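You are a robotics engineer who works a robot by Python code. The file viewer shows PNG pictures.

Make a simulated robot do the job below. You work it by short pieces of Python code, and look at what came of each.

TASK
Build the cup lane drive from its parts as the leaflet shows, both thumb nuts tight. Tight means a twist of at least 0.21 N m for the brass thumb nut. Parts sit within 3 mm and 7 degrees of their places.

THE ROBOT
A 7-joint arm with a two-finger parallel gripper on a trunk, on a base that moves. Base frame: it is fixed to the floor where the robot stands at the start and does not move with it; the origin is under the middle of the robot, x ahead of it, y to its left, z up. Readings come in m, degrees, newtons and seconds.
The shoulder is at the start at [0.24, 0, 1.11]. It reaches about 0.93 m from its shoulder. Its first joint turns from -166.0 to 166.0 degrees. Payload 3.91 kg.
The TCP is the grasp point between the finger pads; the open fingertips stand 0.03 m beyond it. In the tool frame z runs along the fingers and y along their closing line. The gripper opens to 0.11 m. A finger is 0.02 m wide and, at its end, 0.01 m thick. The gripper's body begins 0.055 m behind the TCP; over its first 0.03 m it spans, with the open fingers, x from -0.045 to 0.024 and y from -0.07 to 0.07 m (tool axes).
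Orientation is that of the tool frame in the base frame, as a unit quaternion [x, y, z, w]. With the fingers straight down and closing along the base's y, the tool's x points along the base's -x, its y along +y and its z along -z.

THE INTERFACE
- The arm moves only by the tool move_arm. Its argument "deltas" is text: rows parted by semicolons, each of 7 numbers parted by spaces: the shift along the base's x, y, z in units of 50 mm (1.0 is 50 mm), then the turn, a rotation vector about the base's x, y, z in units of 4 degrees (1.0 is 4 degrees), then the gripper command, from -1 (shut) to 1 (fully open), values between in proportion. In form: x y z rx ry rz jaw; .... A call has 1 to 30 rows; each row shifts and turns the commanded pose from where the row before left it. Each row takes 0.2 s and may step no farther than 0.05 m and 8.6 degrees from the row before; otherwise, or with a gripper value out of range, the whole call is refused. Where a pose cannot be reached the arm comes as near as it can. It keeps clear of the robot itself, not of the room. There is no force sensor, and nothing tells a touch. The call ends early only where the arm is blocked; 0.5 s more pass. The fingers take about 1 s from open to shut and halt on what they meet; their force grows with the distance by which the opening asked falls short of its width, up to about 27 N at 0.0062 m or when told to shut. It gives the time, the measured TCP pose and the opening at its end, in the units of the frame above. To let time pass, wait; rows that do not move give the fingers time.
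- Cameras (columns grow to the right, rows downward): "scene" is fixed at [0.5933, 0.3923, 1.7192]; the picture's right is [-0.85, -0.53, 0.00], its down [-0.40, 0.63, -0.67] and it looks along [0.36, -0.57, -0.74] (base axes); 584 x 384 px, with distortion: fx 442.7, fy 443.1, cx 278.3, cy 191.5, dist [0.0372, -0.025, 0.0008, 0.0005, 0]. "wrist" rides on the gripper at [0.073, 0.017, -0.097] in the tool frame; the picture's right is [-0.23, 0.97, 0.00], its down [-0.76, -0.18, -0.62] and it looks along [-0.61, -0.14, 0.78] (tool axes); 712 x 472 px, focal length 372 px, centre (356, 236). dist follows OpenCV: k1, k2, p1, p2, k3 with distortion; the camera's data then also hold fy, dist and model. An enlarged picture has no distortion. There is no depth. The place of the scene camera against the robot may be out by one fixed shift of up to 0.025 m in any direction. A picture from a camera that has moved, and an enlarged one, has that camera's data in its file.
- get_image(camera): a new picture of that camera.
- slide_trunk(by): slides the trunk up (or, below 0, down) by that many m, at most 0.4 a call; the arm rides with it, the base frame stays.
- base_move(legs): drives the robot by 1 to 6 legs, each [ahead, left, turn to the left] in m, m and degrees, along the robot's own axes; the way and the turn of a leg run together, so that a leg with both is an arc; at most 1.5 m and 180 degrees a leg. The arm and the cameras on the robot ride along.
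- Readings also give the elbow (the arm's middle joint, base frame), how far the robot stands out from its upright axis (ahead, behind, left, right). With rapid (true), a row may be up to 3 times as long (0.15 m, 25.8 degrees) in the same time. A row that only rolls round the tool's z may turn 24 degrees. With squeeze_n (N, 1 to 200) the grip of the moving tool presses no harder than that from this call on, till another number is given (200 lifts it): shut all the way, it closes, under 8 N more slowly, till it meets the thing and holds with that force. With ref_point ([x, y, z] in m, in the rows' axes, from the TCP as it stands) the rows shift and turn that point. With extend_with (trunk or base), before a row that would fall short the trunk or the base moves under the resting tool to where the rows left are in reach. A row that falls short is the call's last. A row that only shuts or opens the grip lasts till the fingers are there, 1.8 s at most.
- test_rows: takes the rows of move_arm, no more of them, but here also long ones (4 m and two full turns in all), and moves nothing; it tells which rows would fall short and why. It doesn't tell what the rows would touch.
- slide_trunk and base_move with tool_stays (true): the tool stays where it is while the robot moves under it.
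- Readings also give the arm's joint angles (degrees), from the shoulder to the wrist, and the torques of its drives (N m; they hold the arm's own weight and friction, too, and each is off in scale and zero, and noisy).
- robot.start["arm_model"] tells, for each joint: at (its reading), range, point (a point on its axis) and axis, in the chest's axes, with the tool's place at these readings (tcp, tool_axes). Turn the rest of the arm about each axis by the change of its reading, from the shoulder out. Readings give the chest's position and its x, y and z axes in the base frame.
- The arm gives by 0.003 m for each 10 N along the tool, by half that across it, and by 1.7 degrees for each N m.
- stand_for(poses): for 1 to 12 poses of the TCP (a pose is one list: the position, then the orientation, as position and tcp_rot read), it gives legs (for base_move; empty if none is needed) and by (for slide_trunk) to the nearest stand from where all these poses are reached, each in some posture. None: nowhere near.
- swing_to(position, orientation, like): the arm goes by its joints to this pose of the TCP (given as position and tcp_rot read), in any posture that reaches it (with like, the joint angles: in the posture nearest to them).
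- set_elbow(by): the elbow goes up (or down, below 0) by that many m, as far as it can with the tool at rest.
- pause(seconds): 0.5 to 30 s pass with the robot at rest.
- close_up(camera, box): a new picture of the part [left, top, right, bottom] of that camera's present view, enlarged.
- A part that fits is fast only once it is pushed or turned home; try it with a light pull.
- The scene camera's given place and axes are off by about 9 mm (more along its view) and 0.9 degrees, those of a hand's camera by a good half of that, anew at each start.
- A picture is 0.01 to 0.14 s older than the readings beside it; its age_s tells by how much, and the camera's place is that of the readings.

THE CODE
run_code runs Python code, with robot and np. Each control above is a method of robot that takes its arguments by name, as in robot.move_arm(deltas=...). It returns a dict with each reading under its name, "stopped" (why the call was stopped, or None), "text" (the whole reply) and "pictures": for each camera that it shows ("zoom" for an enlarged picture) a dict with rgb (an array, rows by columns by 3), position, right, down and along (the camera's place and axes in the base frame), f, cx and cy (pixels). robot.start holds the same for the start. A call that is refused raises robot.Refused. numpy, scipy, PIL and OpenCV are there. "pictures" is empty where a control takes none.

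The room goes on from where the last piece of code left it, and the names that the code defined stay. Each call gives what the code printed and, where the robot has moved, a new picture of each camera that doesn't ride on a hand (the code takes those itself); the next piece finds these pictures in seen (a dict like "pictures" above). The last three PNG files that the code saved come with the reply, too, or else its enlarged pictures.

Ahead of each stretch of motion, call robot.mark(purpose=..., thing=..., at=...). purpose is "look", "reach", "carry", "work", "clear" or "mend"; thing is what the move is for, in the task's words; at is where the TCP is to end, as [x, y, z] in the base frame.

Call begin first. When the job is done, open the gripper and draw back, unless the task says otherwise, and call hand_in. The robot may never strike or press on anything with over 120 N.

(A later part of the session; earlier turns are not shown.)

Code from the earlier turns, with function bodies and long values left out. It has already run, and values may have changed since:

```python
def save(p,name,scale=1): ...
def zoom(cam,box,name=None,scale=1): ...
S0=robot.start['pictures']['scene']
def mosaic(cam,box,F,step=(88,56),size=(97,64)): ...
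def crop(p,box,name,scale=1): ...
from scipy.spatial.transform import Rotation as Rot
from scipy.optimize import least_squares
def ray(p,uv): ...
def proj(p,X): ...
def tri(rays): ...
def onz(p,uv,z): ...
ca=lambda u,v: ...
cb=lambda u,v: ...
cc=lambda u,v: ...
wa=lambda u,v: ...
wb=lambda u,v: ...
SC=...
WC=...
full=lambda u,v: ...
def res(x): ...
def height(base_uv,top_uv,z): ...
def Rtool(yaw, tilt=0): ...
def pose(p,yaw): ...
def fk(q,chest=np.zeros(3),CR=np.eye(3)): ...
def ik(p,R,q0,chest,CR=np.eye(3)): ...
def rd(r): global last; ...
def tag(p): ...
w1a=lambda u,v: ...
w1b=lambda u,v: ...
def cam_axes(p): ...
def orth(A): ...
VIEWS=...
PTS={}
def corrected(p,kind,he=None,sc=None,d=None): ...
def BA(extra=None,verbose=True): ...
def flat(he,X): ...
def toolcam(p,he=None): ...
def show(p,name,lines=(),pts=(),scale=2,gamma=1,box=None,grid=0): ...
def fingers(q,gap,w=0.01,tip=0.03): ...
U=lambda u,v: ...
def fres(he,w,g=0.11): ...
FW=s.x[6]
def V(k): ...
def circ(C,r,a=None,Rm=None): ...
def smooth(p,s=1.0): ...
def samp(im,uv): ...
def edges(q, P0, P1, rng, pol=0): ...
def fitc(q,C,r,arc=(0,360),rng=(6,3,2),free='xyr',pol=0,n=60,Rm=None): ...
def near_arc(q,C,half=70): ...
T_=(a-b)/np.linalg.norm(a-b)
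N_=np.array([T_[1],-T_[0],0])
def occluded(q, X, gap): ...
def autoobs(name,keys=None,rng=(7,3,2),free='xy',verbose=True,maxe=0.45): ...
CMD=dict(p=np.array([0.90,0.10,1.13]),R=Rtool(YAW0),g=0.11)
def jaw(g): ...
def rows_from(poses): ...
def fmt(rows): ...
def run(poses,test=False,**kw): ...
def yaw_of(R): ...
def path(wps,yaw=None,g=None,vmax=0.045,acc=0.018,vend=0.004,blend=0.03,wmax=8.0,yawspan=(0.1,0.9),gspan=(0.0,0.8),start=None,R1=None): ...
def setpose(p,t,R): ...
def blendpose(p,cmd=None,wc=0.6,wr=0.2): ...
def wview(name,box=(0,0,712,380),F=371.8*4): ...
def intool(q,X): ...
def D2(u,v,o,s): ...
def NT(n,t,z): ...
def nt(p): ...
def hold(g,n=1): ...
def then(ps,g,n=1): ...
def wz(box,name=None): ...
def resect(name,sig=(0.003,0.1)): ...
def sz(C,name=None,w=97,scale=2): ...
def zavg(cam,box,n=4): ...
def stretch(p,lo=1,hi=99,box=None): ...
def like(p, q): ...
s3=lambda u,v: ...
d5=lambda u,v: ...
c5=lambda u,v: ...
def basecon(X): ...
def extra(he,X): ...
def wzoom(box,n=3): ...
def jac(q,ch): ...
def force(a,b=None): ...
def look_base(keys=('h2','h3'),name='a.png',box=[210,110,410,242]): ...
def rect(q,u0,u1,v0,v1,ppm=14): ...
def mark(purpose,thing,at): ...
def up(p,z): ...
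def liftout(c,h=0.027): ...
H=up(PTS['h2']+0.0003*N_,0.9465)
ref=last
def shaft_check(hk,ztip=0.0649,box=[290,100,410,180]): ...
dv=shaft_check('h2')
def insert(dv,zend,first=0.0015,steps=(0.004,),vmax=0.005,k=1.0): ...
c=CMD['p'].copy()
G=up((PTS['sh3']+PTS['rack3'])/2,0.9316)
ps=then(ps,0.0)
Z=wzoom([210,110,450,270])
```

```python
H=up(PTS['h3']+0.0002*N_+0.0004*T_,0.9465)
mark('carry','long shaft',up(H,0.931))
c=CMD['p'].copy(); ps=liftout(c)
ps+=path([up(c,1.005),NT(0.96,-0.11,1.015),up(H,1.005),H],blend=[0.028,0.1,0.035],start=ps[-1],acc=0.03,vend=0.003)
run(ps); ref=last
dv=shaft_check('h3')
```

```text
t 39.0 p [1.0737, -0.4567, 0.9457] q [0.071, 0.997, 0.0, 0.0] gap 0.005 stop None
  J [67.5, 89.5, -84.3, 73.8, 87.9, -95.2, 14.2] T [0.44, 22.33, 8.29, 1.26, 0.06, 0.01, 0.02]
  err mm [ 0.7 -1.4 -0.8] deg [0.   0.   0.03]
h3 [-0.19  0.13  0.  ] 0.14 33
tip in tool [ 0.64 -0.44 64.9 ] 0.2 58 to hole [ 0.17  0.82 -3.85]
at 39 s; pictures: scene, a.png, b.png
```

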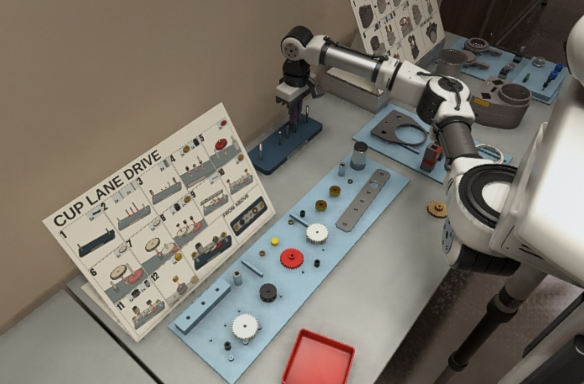

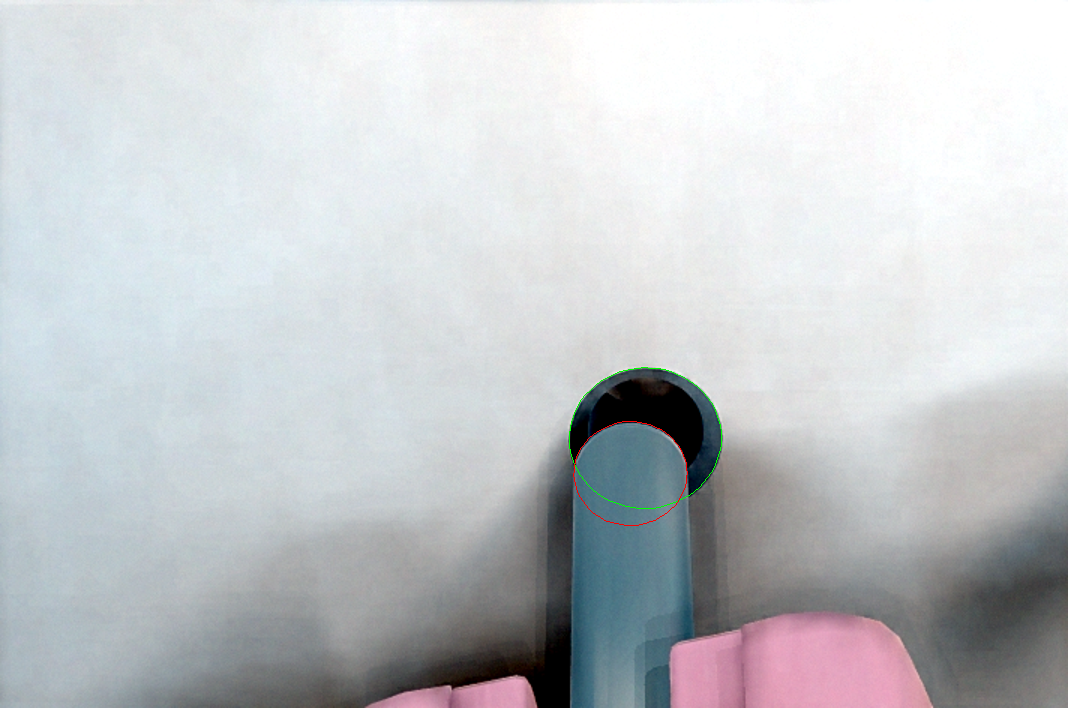

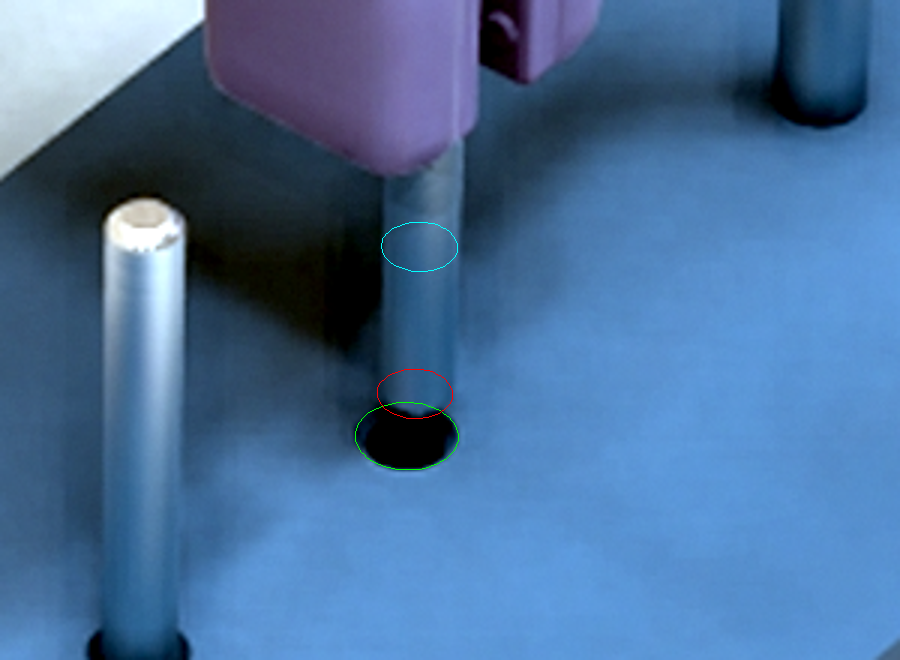

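```python
dv=dv+[0.00025,0,0]
mark('work','long shaft',up(CMD['p']+dv,0.9315))
ps=insert(dv,0.9295,k=0.75); run(ps); force(ref)
q=wview('W6'); 
show(q,'a.png',[proj(q,circ(PTS['h3'],0.0041)),proj(q,circ(PTS['studR'],0.003)),proj(q,circ(PTS['studL'],0.003))]+[proj(q,circ(up(PTS[k],0.922),0.002)) for k in('h1','h2')],scale=0.65)
```

```text
t 40.3 p [1.0734, -0.4558, 0.9312] q [0.071, 0.997, 0.0, 0.0] gap 0.005 stop None
  J [67.5, 88.1, -84.9, 74.0, 86.8, -94.3, 14.4] T [-0.2, 19.91, 7.11, 0.42, -0.06, 0.18, -0.09]
  err mm [ 0.1 -1.2  1.7] deg [0.   0.   0.03]
  force on hand (n,t,z) [-1.4  0.1  4.7] dT [-0.64 -2.42 -1.18 -0.84 -0.12  0.17 -0.11]
at 40 s; pictures: scene, a.png
```

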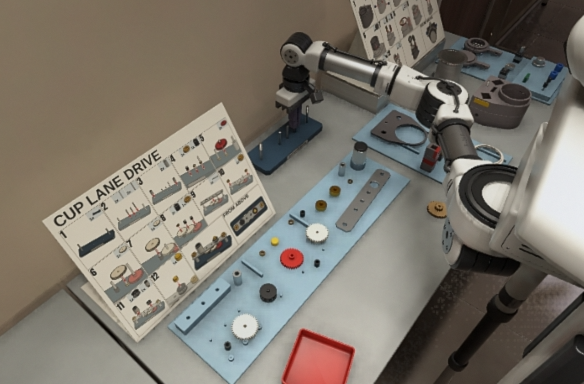

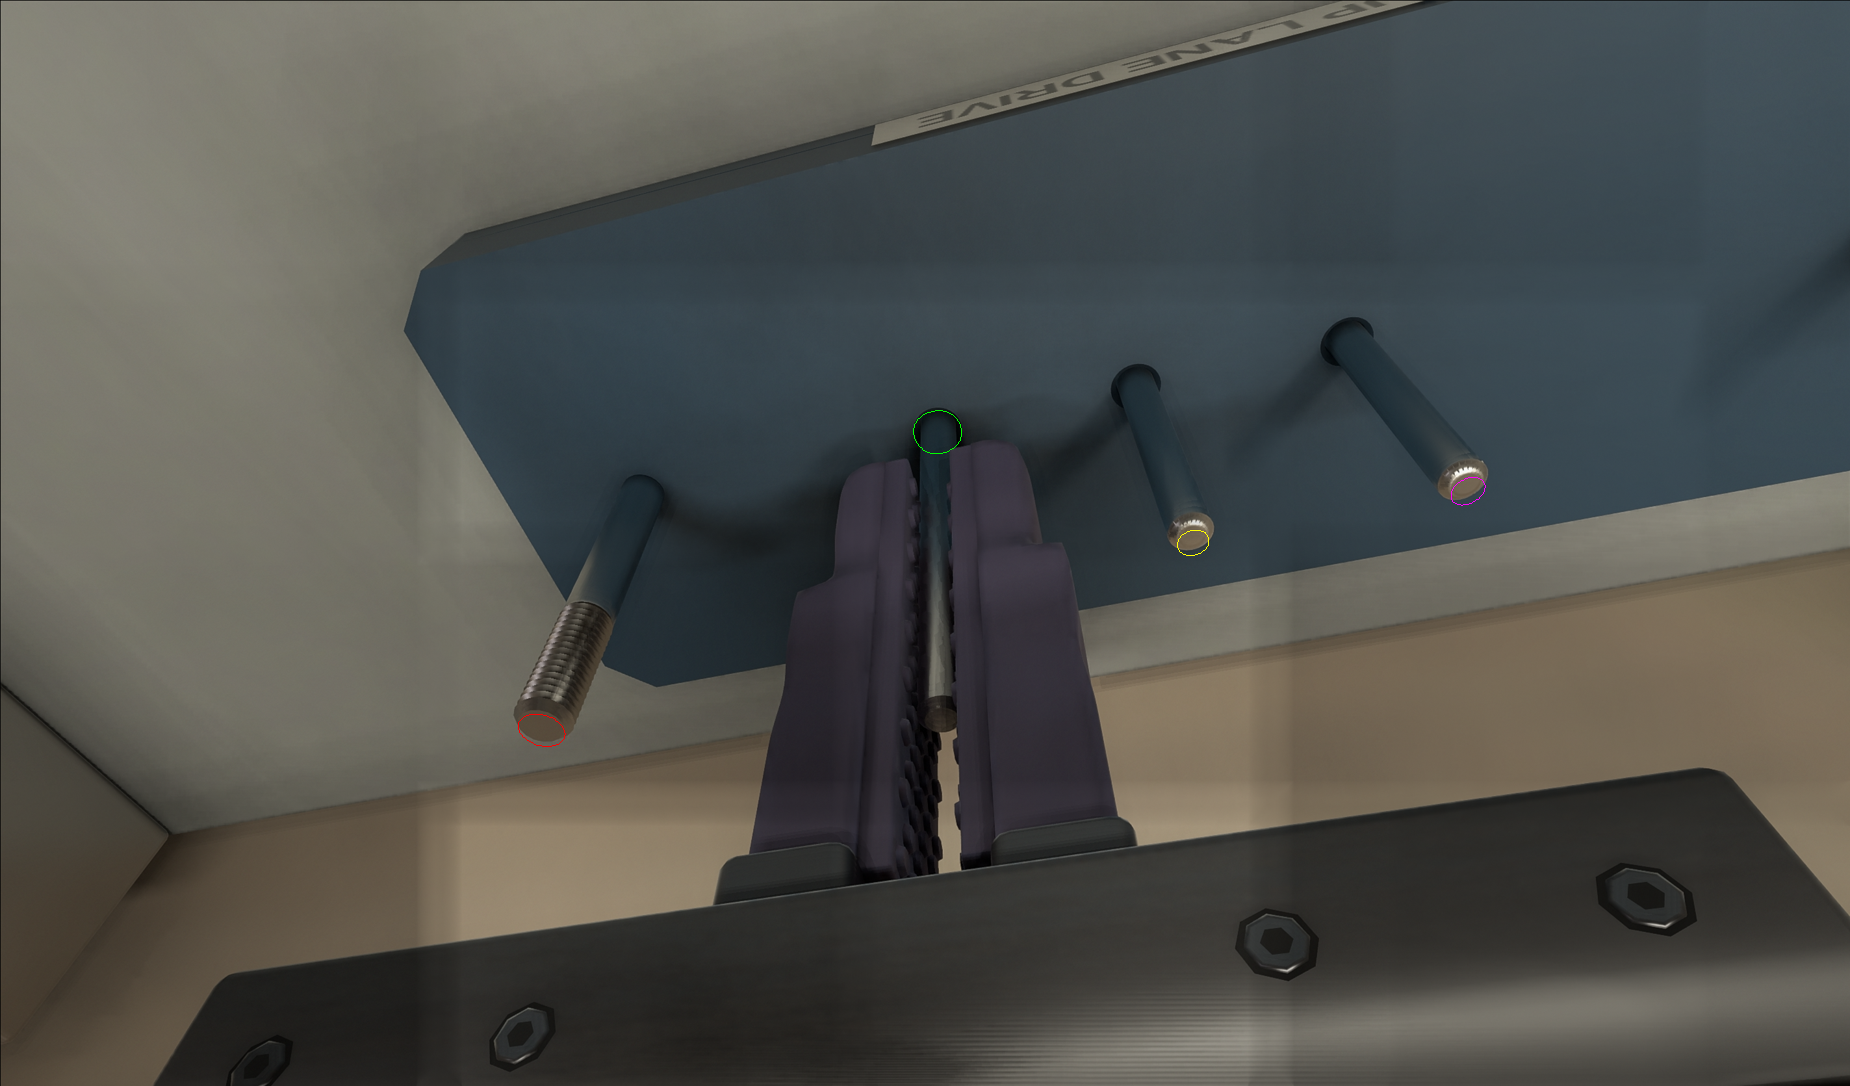

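```python
BO=(PTS['studL']+PTS['studR'])/2; BO[2]=PTS['h1'][2]; BU=(PTS['studL']-PTS['studR']); BU[2]=0; BU/=np.linalg.norm(BU); BN=np.array([BU[1],-BU[0],0])
def inb(X): v=np.asarray(X)-BO; return np.array([v@BN,v@BU,v[2]])
def B(n,u,z): return BO+n*BN+u*BU+[0,0,z]
for k in('cFR','cRF','cRB','cBR','h1','h2','h3','studL','studR'): print(k,(inb(PTS[k])*1000).round(2))
print('base yaw',np.degrees(np.arctan2(BN[1],BN[0])))
BD=dict(w=0.045,l=0.1255,c=0.008)
def base_lines(BD=BD):
    w,l,c=BD['w'],BD['l'],BD['c']; P=[(-w,-l+c),(-w,l-c),(-w+c,l),(w-c,l),(w,l-c),(w,-l+c),(w-c,-l),(-w+c,-l)]
    return [(B(*P[i],0),B(*P[(i+1)%8],0)) for i in range(8)]
def line_pts(a,b,step=0.002):
    n=max(4,int(np.linalg.norm(b-a)/step)); s=np.linspace(0.08,0.92,n) if n<10 else np.linspace(0.02,0.98,n); return a+(b-a)*s[:,None]
def model_curves():
    cs=[]
    for a,b in base_lines():
        P=line_pts(a,b); nrm=np.cross(b-a,[0,0,1]); nrm/=np.linalg.norm(nrm); 
        if nrm@((a+b)/2-BO)<0: nrm=-nrm
        cs.append((P,P+nrm*0.001))
    return cs
def visible(q,P,gap,extra_occ=None):
    Rt,t=q['Rt'],q['t']; o=Rt.T@(q['position']-t); x=(P-t)@Rt
    S=o+(x-o)[:,None]*np.linspace(0,1,160)[None,:,None]
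    f=(np.abs(S[...,0])<0.012)&(np.abs(S[...,1])<gap/2+0.02)&(S[...,2]<0.033)&(S[...,2]>-0.06)
    b=(np.abs(S[...,0])<0.027)&(np.abs(S[...,1])<0.07)&(S[...,2]<-0.05)&(S[...,2]>-0.1)
    return ~(f|b).any(1)&((P-q['position'])@q['along']>0.02)
def locate(p,curves=None,rngs=(25,8,3),sig=(0.002,0.12),name=None,verbose=True,d0=None):
    d=np.zeros(6) if d0 is None else d0; curves=curves or model_curves()
    for R_ in rngs:
        q=corrected(p,'wrist',d=d); Ps=[];Es=[];Ns=[]
        for P,P1 in curves:
            m=visible(q,P,p['gap'])
            if m.sum()<3: continue
            e,nn,ok=edges(q,P[m],P1[m],R_); Ps.append(P[m][ok]);Es.append(e[ok]);Ns.append(nn[ok])
        P,E,Nn=map(np.concatenate,(Ps,Es,Ns))
        f=lambda d:np.r_[((proj(corrected(p,'wrist',d=d),P)-E)*Nn).sum(1)/2,d[:3]/sig[0],d[3:]/np.radians(sig[1])]
        s=least_squares(f,d,x_scale=1e-3,loss='cauchy',f_scale=max(0.5,R_/10)); d=s.x
    q=corrected(p,'wrist',d=d); r=2*s.fun[:-6]; q['d']=d
    if verbose: print('locate: true-cmd mm',((q['t']-p['cmd'][0])*1000).round(2),'rot',np.degrees((Rot.from_matrix(q['Rt'])*p['cmd'][1].inv()).as_rotvec()).round(2),'n',len(r),'inl',(np.abs(r)<1).sum(),'med',np.median(np.abs(r)).round(2))
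    if name: show(q,name,[(proj(q,P),'lime') for P,_ in curves if ((P-q['position'])@q['along']>0.02).all()],scale=0.6)
    q['res']=(P,r); return q
# refine outline size on the two close views
for it in range(2):
    acc=[]
    for k in('W5','W6'):
        q=V(k) if k=='W5' else locate(VIEWS[k]['p'])
        for i,(P,P1) in enumerate(model_curves()):
            m=visible(q,P,0.005)
            if m.sum()<3: continue
            e,nn,ok=edges(q,P[m],P1[m],10)
            if ok.sum()<3: continue
            X=np.array([inb(onz(q,uv,BO[2])) for uv in e[ok]]); print(k,i,ok.sum(),(np.median(X,0)*1000).round(2),(np.median(np.abs(X-np.median(X,0)),0)*1000).round(2)) if it==0 else None
    break
qS=V('S'); q1=V('W1'); q0=V('W0')
Xm,e=tri([ray(qS,SC['motor']),ray(q0,WC['motor'])]); print('motor',Xm,e,nt(Xm))
Cm,rm,e,n=fitc(qS,Xm,0.016,rng=(6,3)); print(Cm,rm,e)
for k in('sleeve1','sleeve2','washer3','rack3'): print(k,nt(PTS[k]))
```

```text
cFR [ -44.71 -116.95   -0.  ]
cRF [ -36.84 -124.72    0.01]
cRB [  37.09 -124.94   -0.  ]
cBR [  45.09 -116.9     0.  ]
h1 [ 0.01 21.57  0.  ]
h2 [  0.01 -12.15  -0.01]
h3 [ -0.02 -45.87  -0.01]
studL [ 0.   99.79 58.38]
studR [ -0.   -99.79  58.37]
base yaw -7.841317433691159
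W5 0 101 [-44.99 -15.47   0.  ] [ 0.15 48.74  0.  ]
W5 2 33 [ -1.35 124.67   0.  ] [16.25  0.02  0.  ]
W5 3 5 [ 40.49 121.13   0.  ] [1.69 1.68 0.  ]
W5 4 75 [ 44.92 -40.83   0.  ] [ 0.03 68.06  0.  ]
W5 5 5 [  40.71 -121.2     0.  ] [1.73 1.64 0.  ]
W5 6 33 [  -3.25 -124.91    0.  ] [18.26  0.01  0.  ]
W5 7 5 [ -40.8  -120.97    0.  ] [1.7  1.68 0.  ]
locate: true-cmd mm [1.52 0.58 1.94] rot [-0.62  0.99 -0.66] n 164 inl 140 med 0.2
W6 0 74 [-45.03 -41.82   0.  ] [ 0.17 35.98  0.  ]
W6 4 71 [45.   36.95  0.  ] [ 0.03 35.    0.  ]
W6 5 5 [  40.98 -121.48    0.  ] [1.69 1.68 0.  ]
W6 6 36 [   0.  -125.5    0. ] [18.27  0.02  0.  ]
W6 7 5 [ -41.  -121.5    0. ] [1.68 1.69 0.  ]
motor [ 0.8688 -0.4386  0.9354] [np.float64(0.0004250654029339009), np.float64(0.00042506540293357233)] [ 0.9223 -0.3107  0.9354]
[ 0.8682 -0.4377  0.9354] 0.016743324044055447 0.29917981191660026
sleeve1 [0.9211 0.1533 0.9018]
sleeve2 [ 0.9348 -0.2538  0.9018]
washer3 [ 0.9021 -0.2454  0.8702]
rack3 [0.9337 0.2005 0.8858]
at 40 s; pictures: none, as the robot has not moved
```

```python
BD.update(w=0.045,l=0.1248,c=0.008)
def locate(p,curves=None,rngs=(25,8,3),sig=(0.002,0.1),name=None,verbose=True,d0=None):
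    d=np.zeros(6) if d0 is None else d0; curves=curves or model_curves()
    for R_ in rngs:
        q=corrected(p,'wrist',d=d); Ps=[];Es=[];Ns=[]
        for P,P1 in curves:
            m=visible(q,P,p['gap'])
            if m.sum()<3: continue
            e,nn,ok=edges(q,P[m],P1[m],R_); Ps.append(P[m][ok]);Es.append(e[ok]);Ns.append(nn[ok])
        P,E,Nn=map(np.concatenate,(Ps,Es,Ns)); w=np.ones(len(P))
        g=lambda d:((proj(corrected(p,'wrist',d=d),P)-E)*Nn).sum(1)
        for sc_ in (R_/2,R_/4,max(R_/8,0.6),max(R_/8,0.6)):
            w=1/np.sqrt(1+(g(d)/sc_)**2)
            d=least_squares(lambda d:np.r_[w*g(d)/2.5,d[:3]/sig[0],d[3:]/np.radians(sig[1])],d,x_scale=1e-3).x
    q=corrected(p,'wrist',d=d); r=g(d); q['d']=d
    if verbose: print('locate: true-cmd mm',((q['t']-p['cmd'][0])*1000).round(2),'rot',np.degrees((Rot.from_matrix(q['Rt'])*p['cmd'][1].inv()).as_rotvec()).round(2),'n',len(r),'inl',(np.abs(r)<1).sum(),'med',np.median(np.abs(r)).round(2))
    if name: show(q,name,[(proj(q,P),'lime') for P,_ in curves if ((P-q['position'])@q['along']>0.02).all()],scale=0.6)
    return q
q=locate(VIEWS['W5']['p']); q=locate(VIEWS['W6']['p'])
VIEWS['W6']['d']=q['d']
for k,uv in (('h1',d5(1466,487)),('h2',d5(1193,539)),('h3',d5(940,719))):
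    s=least_squares(lambda z:proj(q,up(PTS[k],z[0]))-uv,[0.93]); print(k,'top',s.x,s.fun, inb(up(PTS[k],s.x[0]))[2])
PTS['motor']=np.array([0.8685,-0.4382,0.9354])
c=CMD['p'].copy()
mark('clear','long shaft',up(c,0.99))
run(hold(0.016))
G=up(PTS['sleeve2'],0.9018-0.018+0.03); Hh=up(G,0.9018+0.03+0.008)
mark('reach','steel sleeve',G)
ps=path([up(c,1.012),up(G,1.0),Hh],blend=[0.022,0.04],g=0.028,gspan=(0.35,0.8)); print(len(ps)); run(ps)
q=wview('W7'); LN=autoobs('W7',free='xyr',rng=(14,5,2))
show(q,'a.png',LN+[proj(q,circ(PTS['motor'],0.0167))]+[(l,'cyan') for l in fingers(toolcam(q),last['finger_gap'],FW)],scale=0.65)
```

```text
locate: true-cmd mm [ 0.68  0.04 -0.27] rot [-0.18  0.17 -0.02] n 194 inl 113 med 0.83
locate: true-cmd mm [ 1.4  -1.35  0.03] rot [ 0.   -0.02 -0.05] n 114 inl 108 med 0.15
h1 top [0.9213] [ 12.8313 -10.8552] 0.043565842093611806
h2 top [0.9223] [ 9.4809 -3.6447] 0.04450538176246044
h3 top [0.9473] [ 7.027  -0.1157] 0.0695732657576329
t 41.1 p [1.0741, -0.4556, 0.928] q [0.071, 0.997, 0.0, 0.0] gap 0.0158 stop None
  J [67.6, 87.9, -85.0, 74.1, 86.6, -94.1, 14.4] T [0.14, 21.38, 8.25, 1.07, 0.03, 0.09, -0.06]
  err mm [ 0.8 -1.  -1.5] deg [0.   0.   0.03]
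10
t 43.6 p [0.8903, -0.3847, 0.9387] q [0.07, 0.998, 0.0, 0.0] gap 0.0282 stop None
  J [94.6, 90.3, -84.5, 119.2, 92.9, -94.6, 32.8] T [-0.3, 15.43, 8.13, 0.34, 0.04, 0.1, -0.03]
  err mm [ 1.  -0.6 -1.1] deg [0.   0.   0.15]
sleeve2 [-0.02 -0.89] 8.85 0.42 43 
nut2 [-0.01  0.48] 13.85 0.45 51 REJ
washer3 [-0.   -0.59] 6.57 0.38 58
at 44 s; pictures: scene, a.png
```

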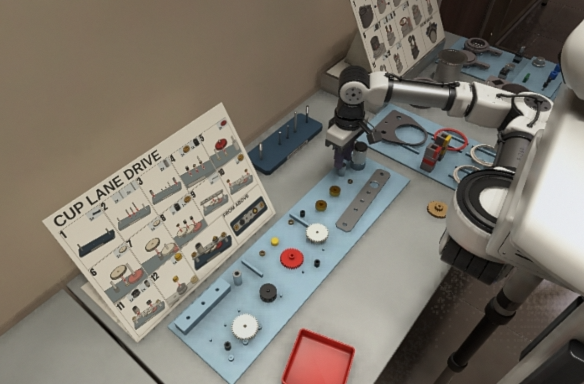

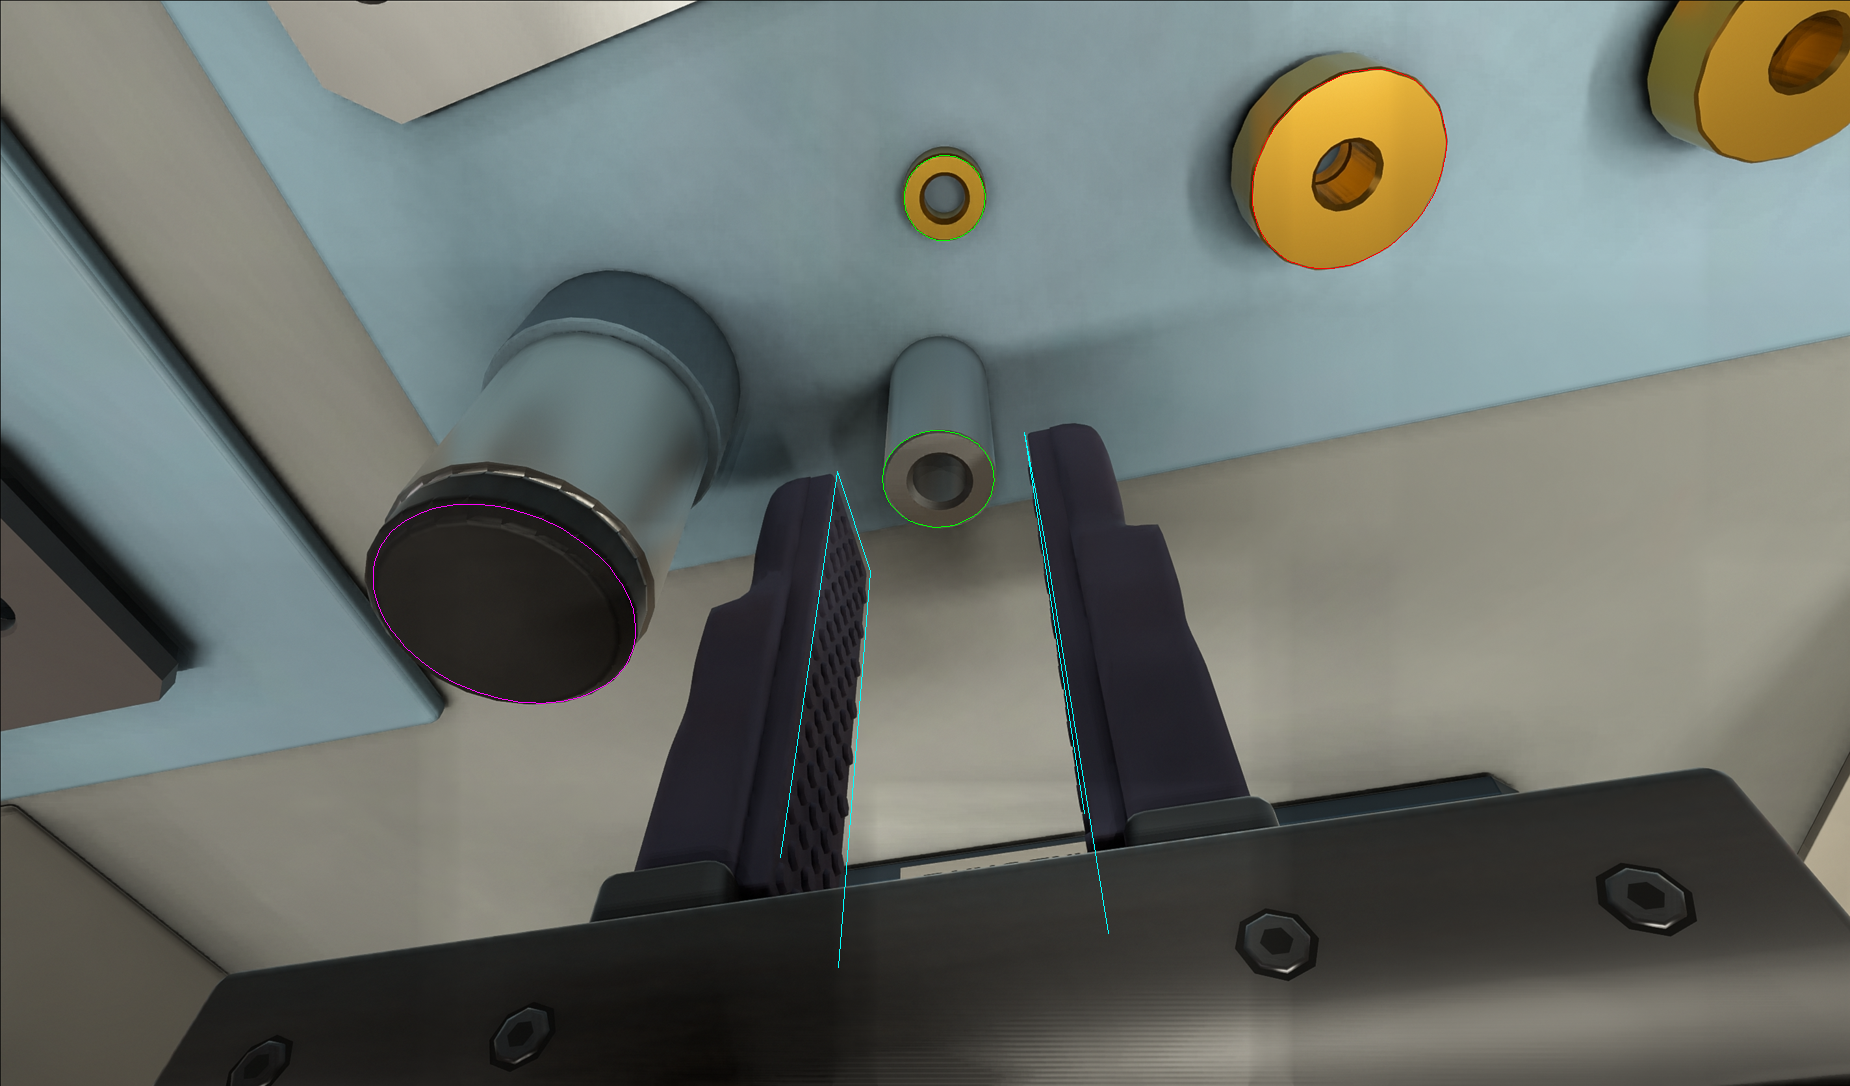

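```python
print(intool(q,onz(q,VIEWS['W7']['obs']['sleeve2'],0.9018))*1000)
VIEWS['W7']['obs']['nut2']=d5(1349,170)
G=CMD['p']+[-0.0003,-0.0005,0]; G[2]=0.9138
ps=then(path([G],g=0.025),0.0); run(ps)
H=up(PTS['studR']+0.0003*T_,0.9875)
mark('carry','steel sleeve',up(H,0.926))
c=CMD['p'].copy()
ps=path([up(c,1.005),up(H,1.01),H],blend=[0.05,0.02],vend=0.003); run(ps); ref=last
q=wview('W8')
show(q,'a.png',[proj(q,P) for P,_ in model_curves()],scale=0.65)
```

```text
[ 0.0942 -0.698  37.4514]
t 45.3 p [0.8905, -0.3863, 0.913] q [0.07, 0.998, 0.0, 0.0] gap 0.0171 stop None
  J [94.9, 88.7, -87.7, 119.4, 89.9, -92.6, 32.6] T [-0.11, 15.45, 8.26, 0.43, 0.03, 0.08, -0.04]
  err mm [ 1.5 -1.7 -0.8] deg [0.   0.   0.15]
t 47.8 p [1.0657, -0.5095, 0.9884] q [0.07, 0.998, 0.0, 0.0] gap 0.0171 stop None
  J [68.0, 94.6, -84.2, 65.5, 91.7, -97.1, 5.8] T [0.65, 22.26, 7.84, 0.36, -0.03, 0.13, -0.03]
  err mm [ 0.3 -0.8  0.9] deg [0.   0.   0.15]
at 48 s; pictures: scene, a.png
```

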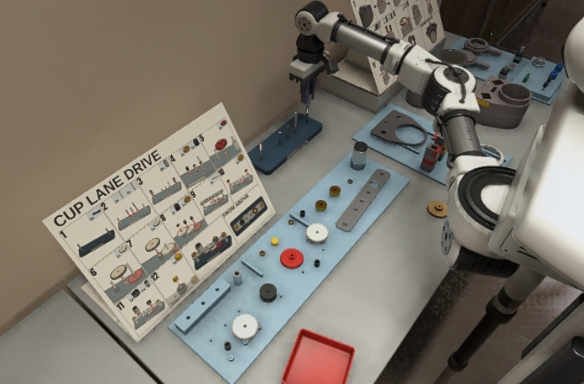

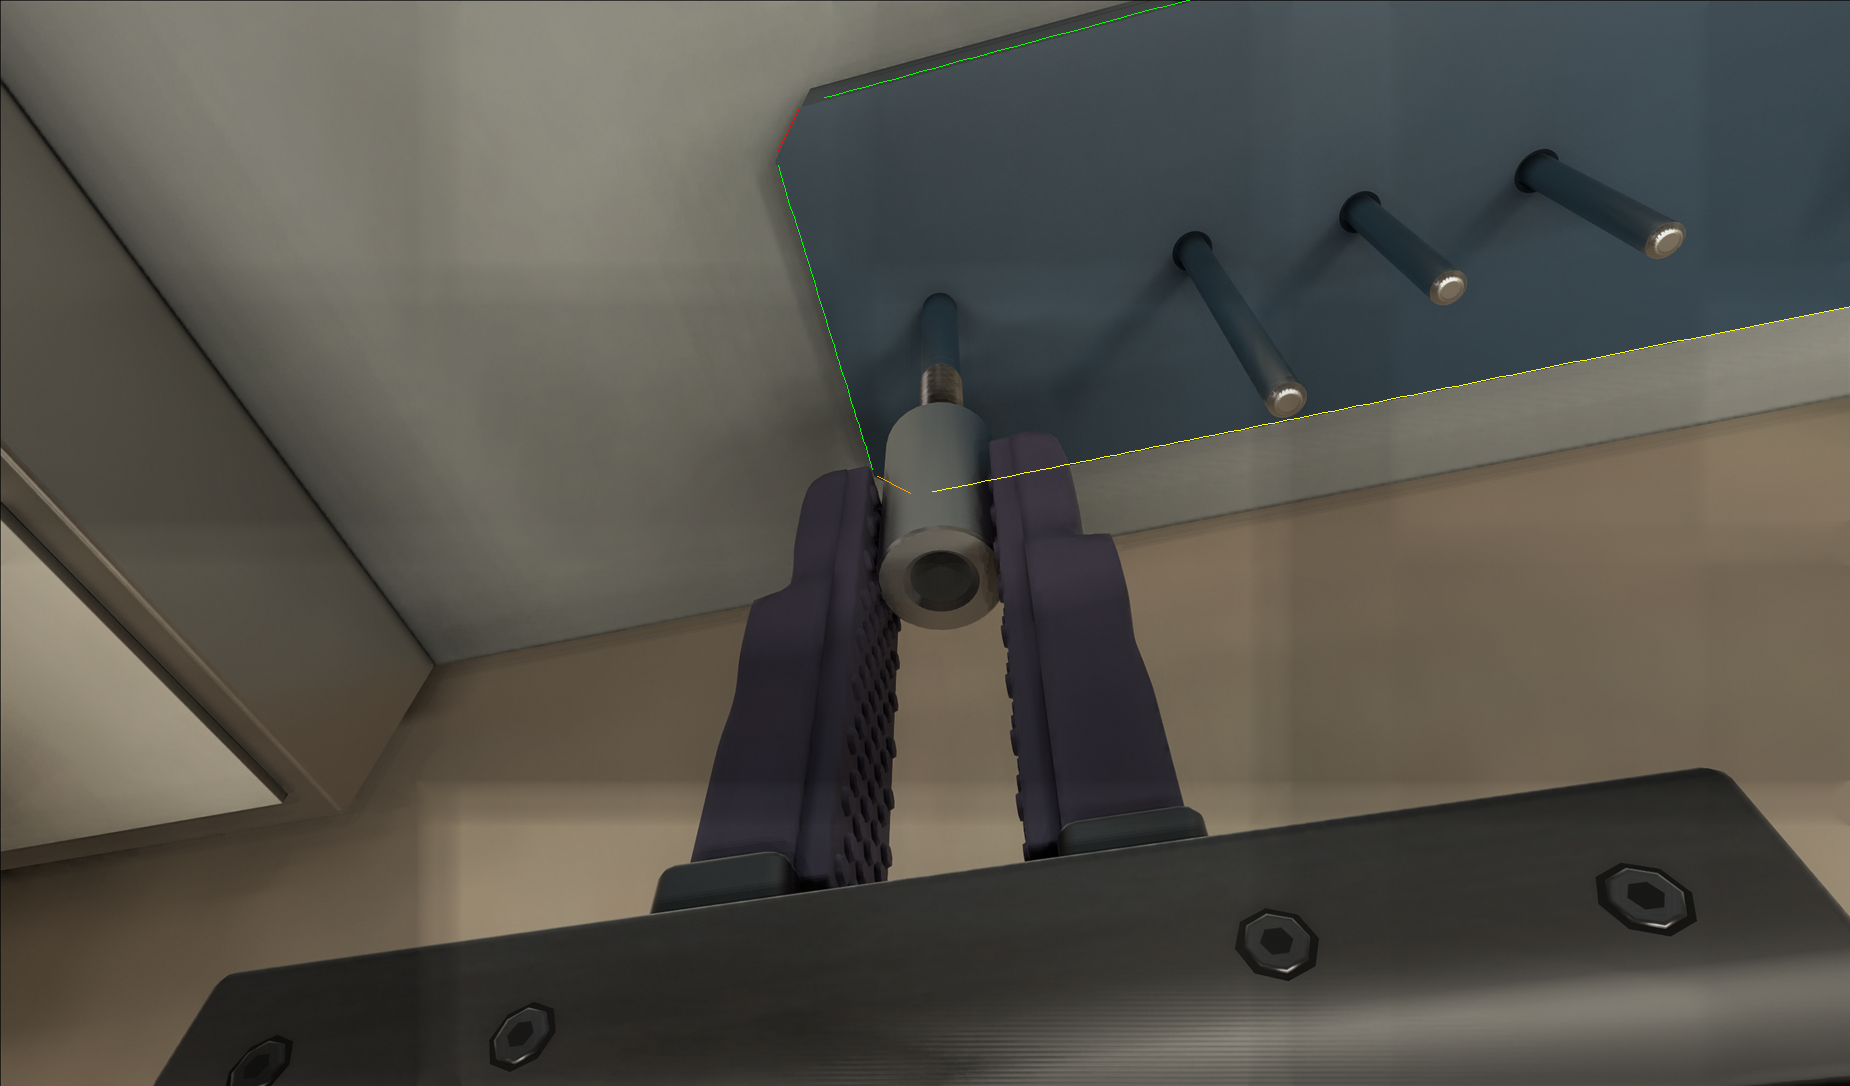

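```python
def arc_curve(C,r,a0,a1,n=20):
    a=np.radians(np.linspace(a0,a1,n)); return (circ(C,r,a),circ(C,r*1.05,a))
FEET={'h1':0.0041,'h2':0.0041,'h3':0.0041,'studL':0.004,'studR':0.004}
def curves_for(p):
    cs=model_curves()
    for k,r in FEET.items():
        C=up(PTS[k],BO[2]); a0,a1=near_arc(p,C,80); cs.append(arc_curve(C,r,a0,a1))
    return cs
def loc(p,**kw):
    kw.setdefault('rngs',(11,4,2.5)); return locate(p,curves_for(corrected(p,'wrist')),**kw)
for k in('W5','W6','W8'): q=loc(VIEWS[k]['p']); 
VIEWS['W8']['d']=q['d']
def held(q,z,r,arc=None,x0=(0,-0.0003),rng=(10,4,2),free='xy',pol=0,half=85):
    X0=q['t']+q['Rt']@[x0[0],x0[1],z]
    C,rr,e,n=fitc(q,X0,r,arc=(0,360) if arc is None else near_arc(q,X0,half),rng=rng,free=free,n=120,pol=pol)
    print('held z',z,'in tool',(intool(q,C)*1000).round(2),'r',round(rr*1000,2),'e',round(e,2),n); return C,rr
Ct,rt=held(q,0.012,0.0052,free='xyr'); Cb,rb=held(q,0.0479,0.009,arc=1,free='xy',half=75)
print('to stud',((PTS['studR']-Cb)*1000).round(2),((PTS['studR']-Ct)*1000).round(2))
show(q,'a.png',[proj(q,circ(Ct,rt)),proj(q,circ(Cb,rb)),proj(q,circ(up(PTS['studR'],BO[2]),0.004))],scale=1.6,box=[1150,380,1750,1020],gamma=0.7)
def sview(C,circles,name='b.png',w=49,n=4,scale=2,hi=97):
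    u=proj(corrected(S0,'scene'),C); h=int(w*0.66); x0,y0=int(u[0]-w/2),int(u[1]-h/2)
    ZS=corrected(zavg('scene',[x0,y0,x0+w,y0+h],n),'scene'); smooth(ZS)
    if name: show(stretch(ZS,0.5,hi),name,[proj(ZS,circ(c,r)) for c,r in circles],scale=scale)
    return ZS
ZS=sview(PTS['studR'],[(PTS['studR']-[0,0,0.001],0.004),(PTS['studR']-[0,0,0.03],0.004),(Cb,0.009)],scale=1.6)
```

```text
locate: true-cmd mm [ 0.02 -0.16 -0.05] rot [-0.1   0.   -0.02] n 316 inl 305 med 0.22
locate: true-cmd mm [ 0.35 -0.58  1.19] rot [ 0.04 -0.09 -0.06] n 253 inl 241 med 0.19
locate: true-cmd mm [-0.51 -0.36 -0.24] rot [-0.01 -0.03 -0.05] n 221 inl 216 med 0.36
held z 0.012 in tool [-0.8  -0.68 12.  ] r 5.32 e 0.15 119
held z 0.0479 in tool [-0.46 -0.49 47.9 ] r 9.0 e 0.15 48
to stud [ 0.07  0.62 -3.25] [ -0.23   0.85 -39.15]
at 48 s; pictures: a.png, b.png
```

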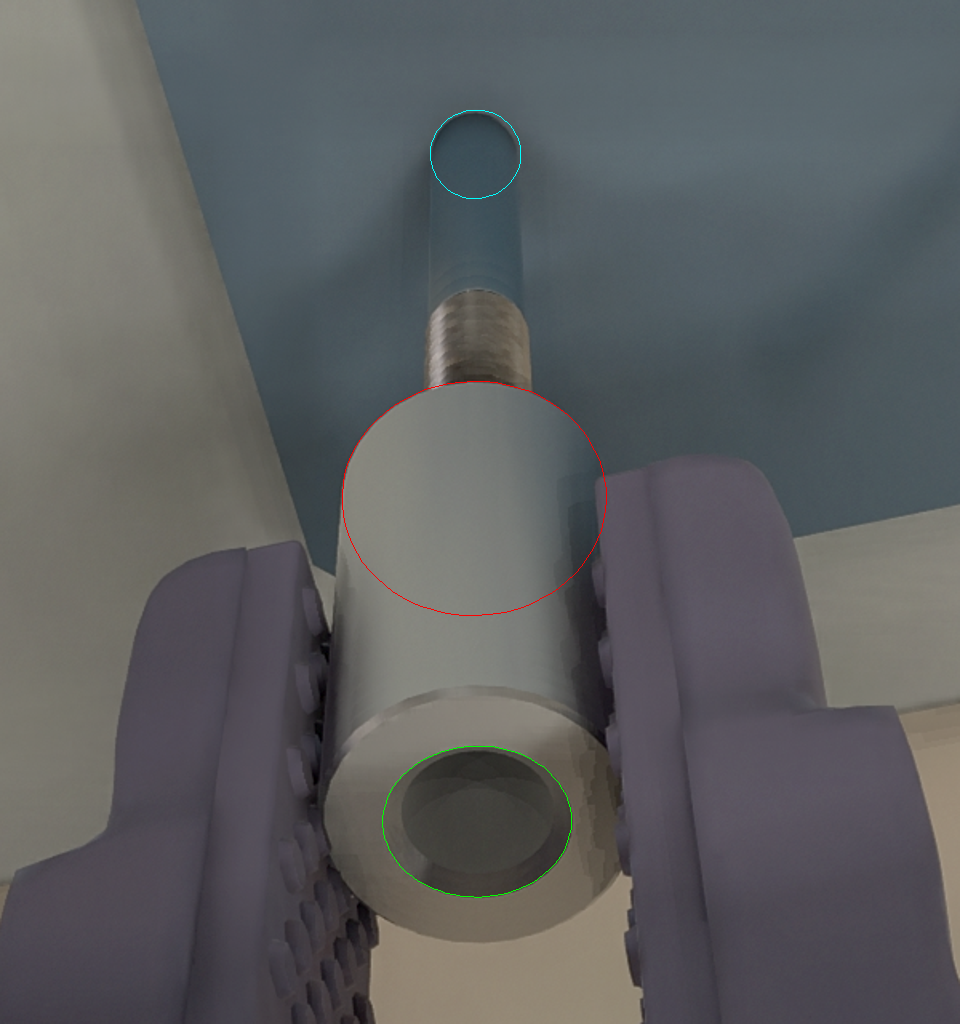

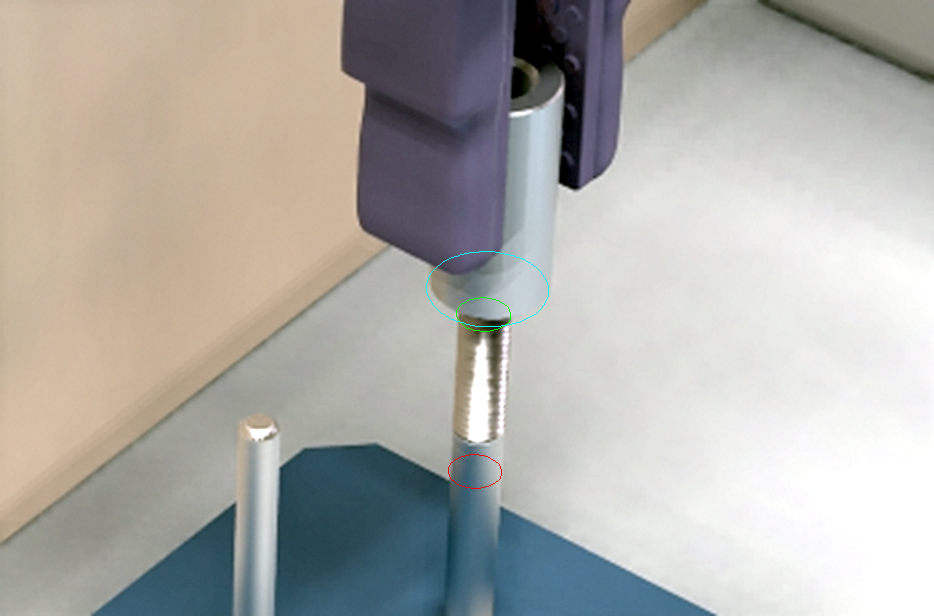

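```python
dv=np.array([0,0.0007,0])
ps=insert(dv,0.9255,vmax=0.014,k=0.85); print([round(p[0][2],4) for p in ps]); run(ps); force(ref)
def wv(box=(160,0,712,300)):
    p=tag(mosaic('wrist',list(box),371.8*4,step=(160,100),size=(178,118))); smooth(p); blendpose(p,(CMD['p'],CMD['R'])); return p
p=wv((0,0,712,300)); q=loc(p)
ZS=sview(up(PTS['studR'],0.90),[(up(PTS['studR'],BO[2]),0.009),(PTS['studR']-[0,0,0.001],0.004)],scale=1.6)
```

```text
[np.float64(0.986), np.float64(0.9835), np.float64(0.9795), np.float64(0.9731), np.float64(0.9629), np.float64(0.9489), np.float64(0.936), np.float64(0.9302), np.float64(0.9272), np.float64(0.9255)]
t 50.0 p [1.0652, -0.509, 0.9239] q [0.07, 0.998, -0.001, 0.0] gap 0.0166 stop None
  J [68.7, 88.2, -86.4, 67.2, 86.8, -92.5, 6.4] T [0.01, 22.2, 7.24, 1.31, 0.14, -0.11, 0.0]
  err mm [-0.2 -0.8 -1.6] deg [-0.11  0.01  0.15]
  force on hand (n,t,z) [ 1.2 -1.3  0. ] dT [-0.64 -0.06 -0.6   0.95  0.17 -0.24  0.03]
locate: true-cmd mm [-0.25 -0.42 -1.19] rot [-0.06 -0.11 -0.01] n 184 inl 182 med 0.25
at 50 s; pictures: scene, b.png
```

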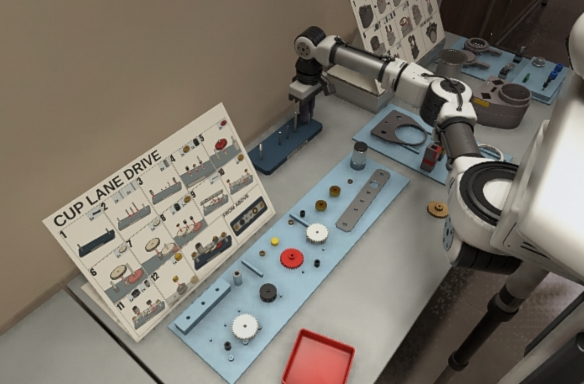

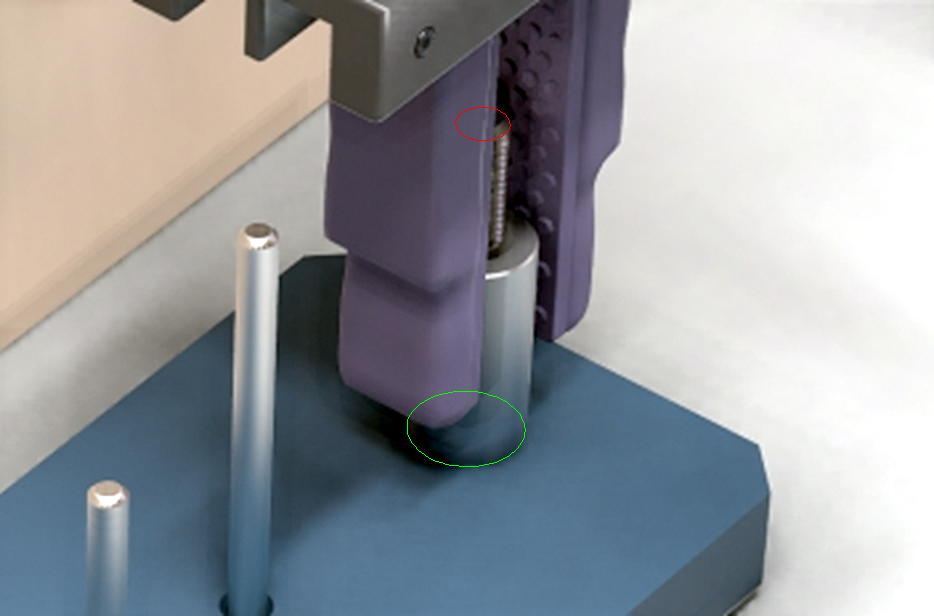

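```python
c=CMD['p'].copy()
mark('clear','steel sleeve',up(c,0.98))
run(hold(0.028))
G=up(PTS['sleeve1'],0.9198)
mark('reach','steel sleeve',G)
ps=path([up(c,1.0),NT(0.97,-0.12,1.0),up(G,0.975),G],blend=[0.03,0.1,0.035],g=0.028)
ps=then(ps,0.0); print(len(ps)); run(ps)
Z=wzoom([250,100,450,232]); Ct,rt=held(Z,0.018,0.0053,free='xyr')
show(Z,'a.png',[proj(Z,circ(Ct,rt)),proj(Z,circ(PTS['rack3'],0.0044))],scale=1.5)
```

```text
t 50.7 p [1.0651, -0.5089, 0.9238] q [0.07, 0.998, -0.001, 0.0] gap 0.0276 stop None
  J [68.7, 88.2, -86.4, 67.2, 86.8, -92.5, 6.4] T [-0.19, 22.58, 7.92, 0.65, 0.09, 0.07, -0.04]
  err mm [-0.3 -0.7 -1.7] deg [-0.11  0.01  0.15]
19
t 55.6 p [0.9333, 0.0196, 0.9188] q [0.07, 0.998, -0.001, 0.0] gap 0.0169 stop None
  J [37.4, 92.8, -89.8, 119.8, 92.5, -88.9, 90.4] T [-0.12, 15.41, 8.11, -0.01, 0.04, 0.06, -0.05]
  err mm [-0.2 -1.1 -1. ] deg [-0.11  0.01  0.15]
held z 0.018 in tool [-0.33 -0.58 18.  ] r 5.28 e 0.17 118
at 56 s; pictures: scene, a.png
```

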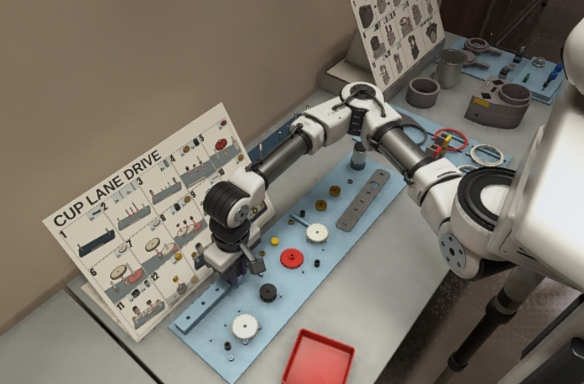

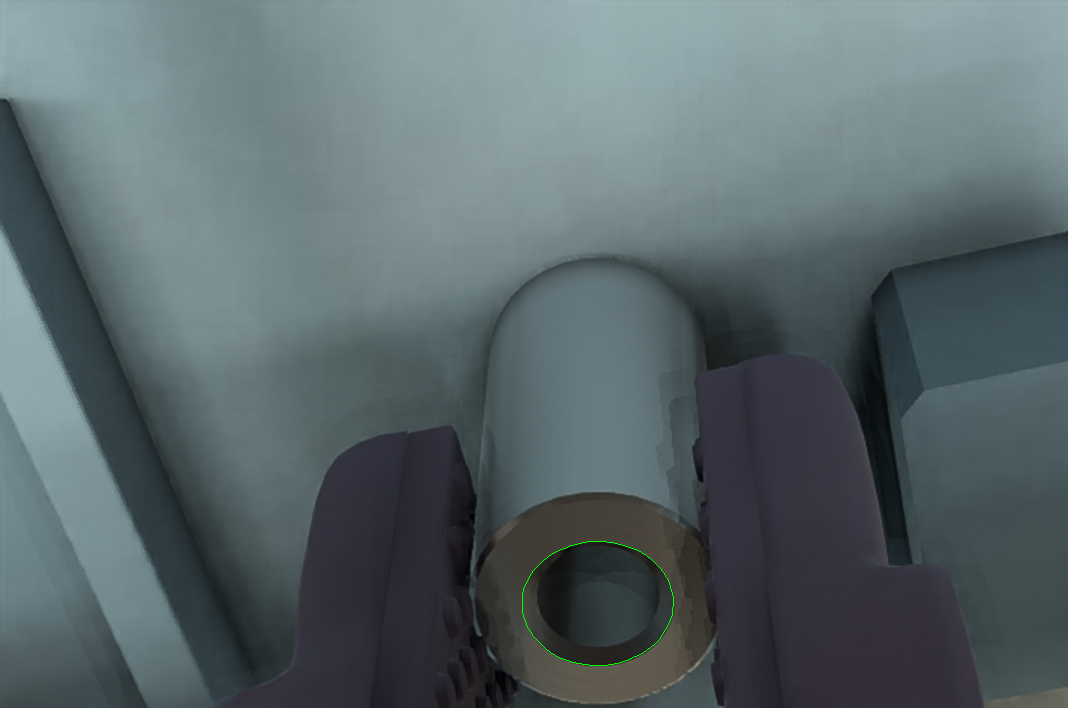

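```python
H=up(PTS['studL']+0.0003*T_+0.0003*N_,0.9361+0.003+0.054)
mark('carry','steel sleeve',up(H,0.931))
c=CMD['p'].copy()
ps=path([up(c,0.975),NT(0.985,-0.135,1.01),up(H,1.015),H],blend=[0.03,0.08,0.018],vend=0.003); run(ps); ref=last
p=wv((0,0,712,300)); q=loc(p)
Ct,rt=held(q,0.0173,0.0053,free='xyr'); Cb,rb=held(q,0.0532,0.009,arc=1,free='xy',half=75)
print('to stud',((PTS['studL']-Cb)*1000).round(2),((PTS['studL']-Ct)*1000).round(2))
show(q,'a.png',[proj(q,circ(Ct,rt)),proj(q,circ(Cb,rb)),proj(q,circ(up(PTS['studL'],BO[2]),0.004))],scale=1.3,box=[1150,380,1750,1020],gamma=0.7)
ZS=sview(PTS['studL'],[(PTS['studL']-[0,0,0.001],0.004),(PTS['studL']-[0,0,0.03],0.004),(Cb,0.009)],scale=1.6)
```

```text
t 58.9 p [1.0951, -0.312, 0.9927] q [0.07, 0.998, -0.001, 0.0] gap 0.0169 stop None
  J [59.3, 94.1, -82.3, 84.0, 93.1, -98.1, 33.2] T [0.22, 20.22, 8.39, 0.62, 0.03, 0.12, 0.0]
  err mm [ 2.1 -0.9 -0.4] deg [-0.11  0.01  0.15]
locate: true-cmd mm [ 0.27 -0.72 -0.79] rot [-0.13 -0.02  0.01] n 319 inl 308 med 0.24
held z 0.0173 in tool [ 0.09 -0.48 17.3 ] r 5.26 e 0.13 120
held z 0.0532 in tool [ 0.   -0.27 53.2 ] r 9.0 e 0.14 49
to stud [-0.59  0.86 -2.98] [ -0.45   0.97 -38.88]
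at 59 s; pictures: scene, a.png, b.png
```

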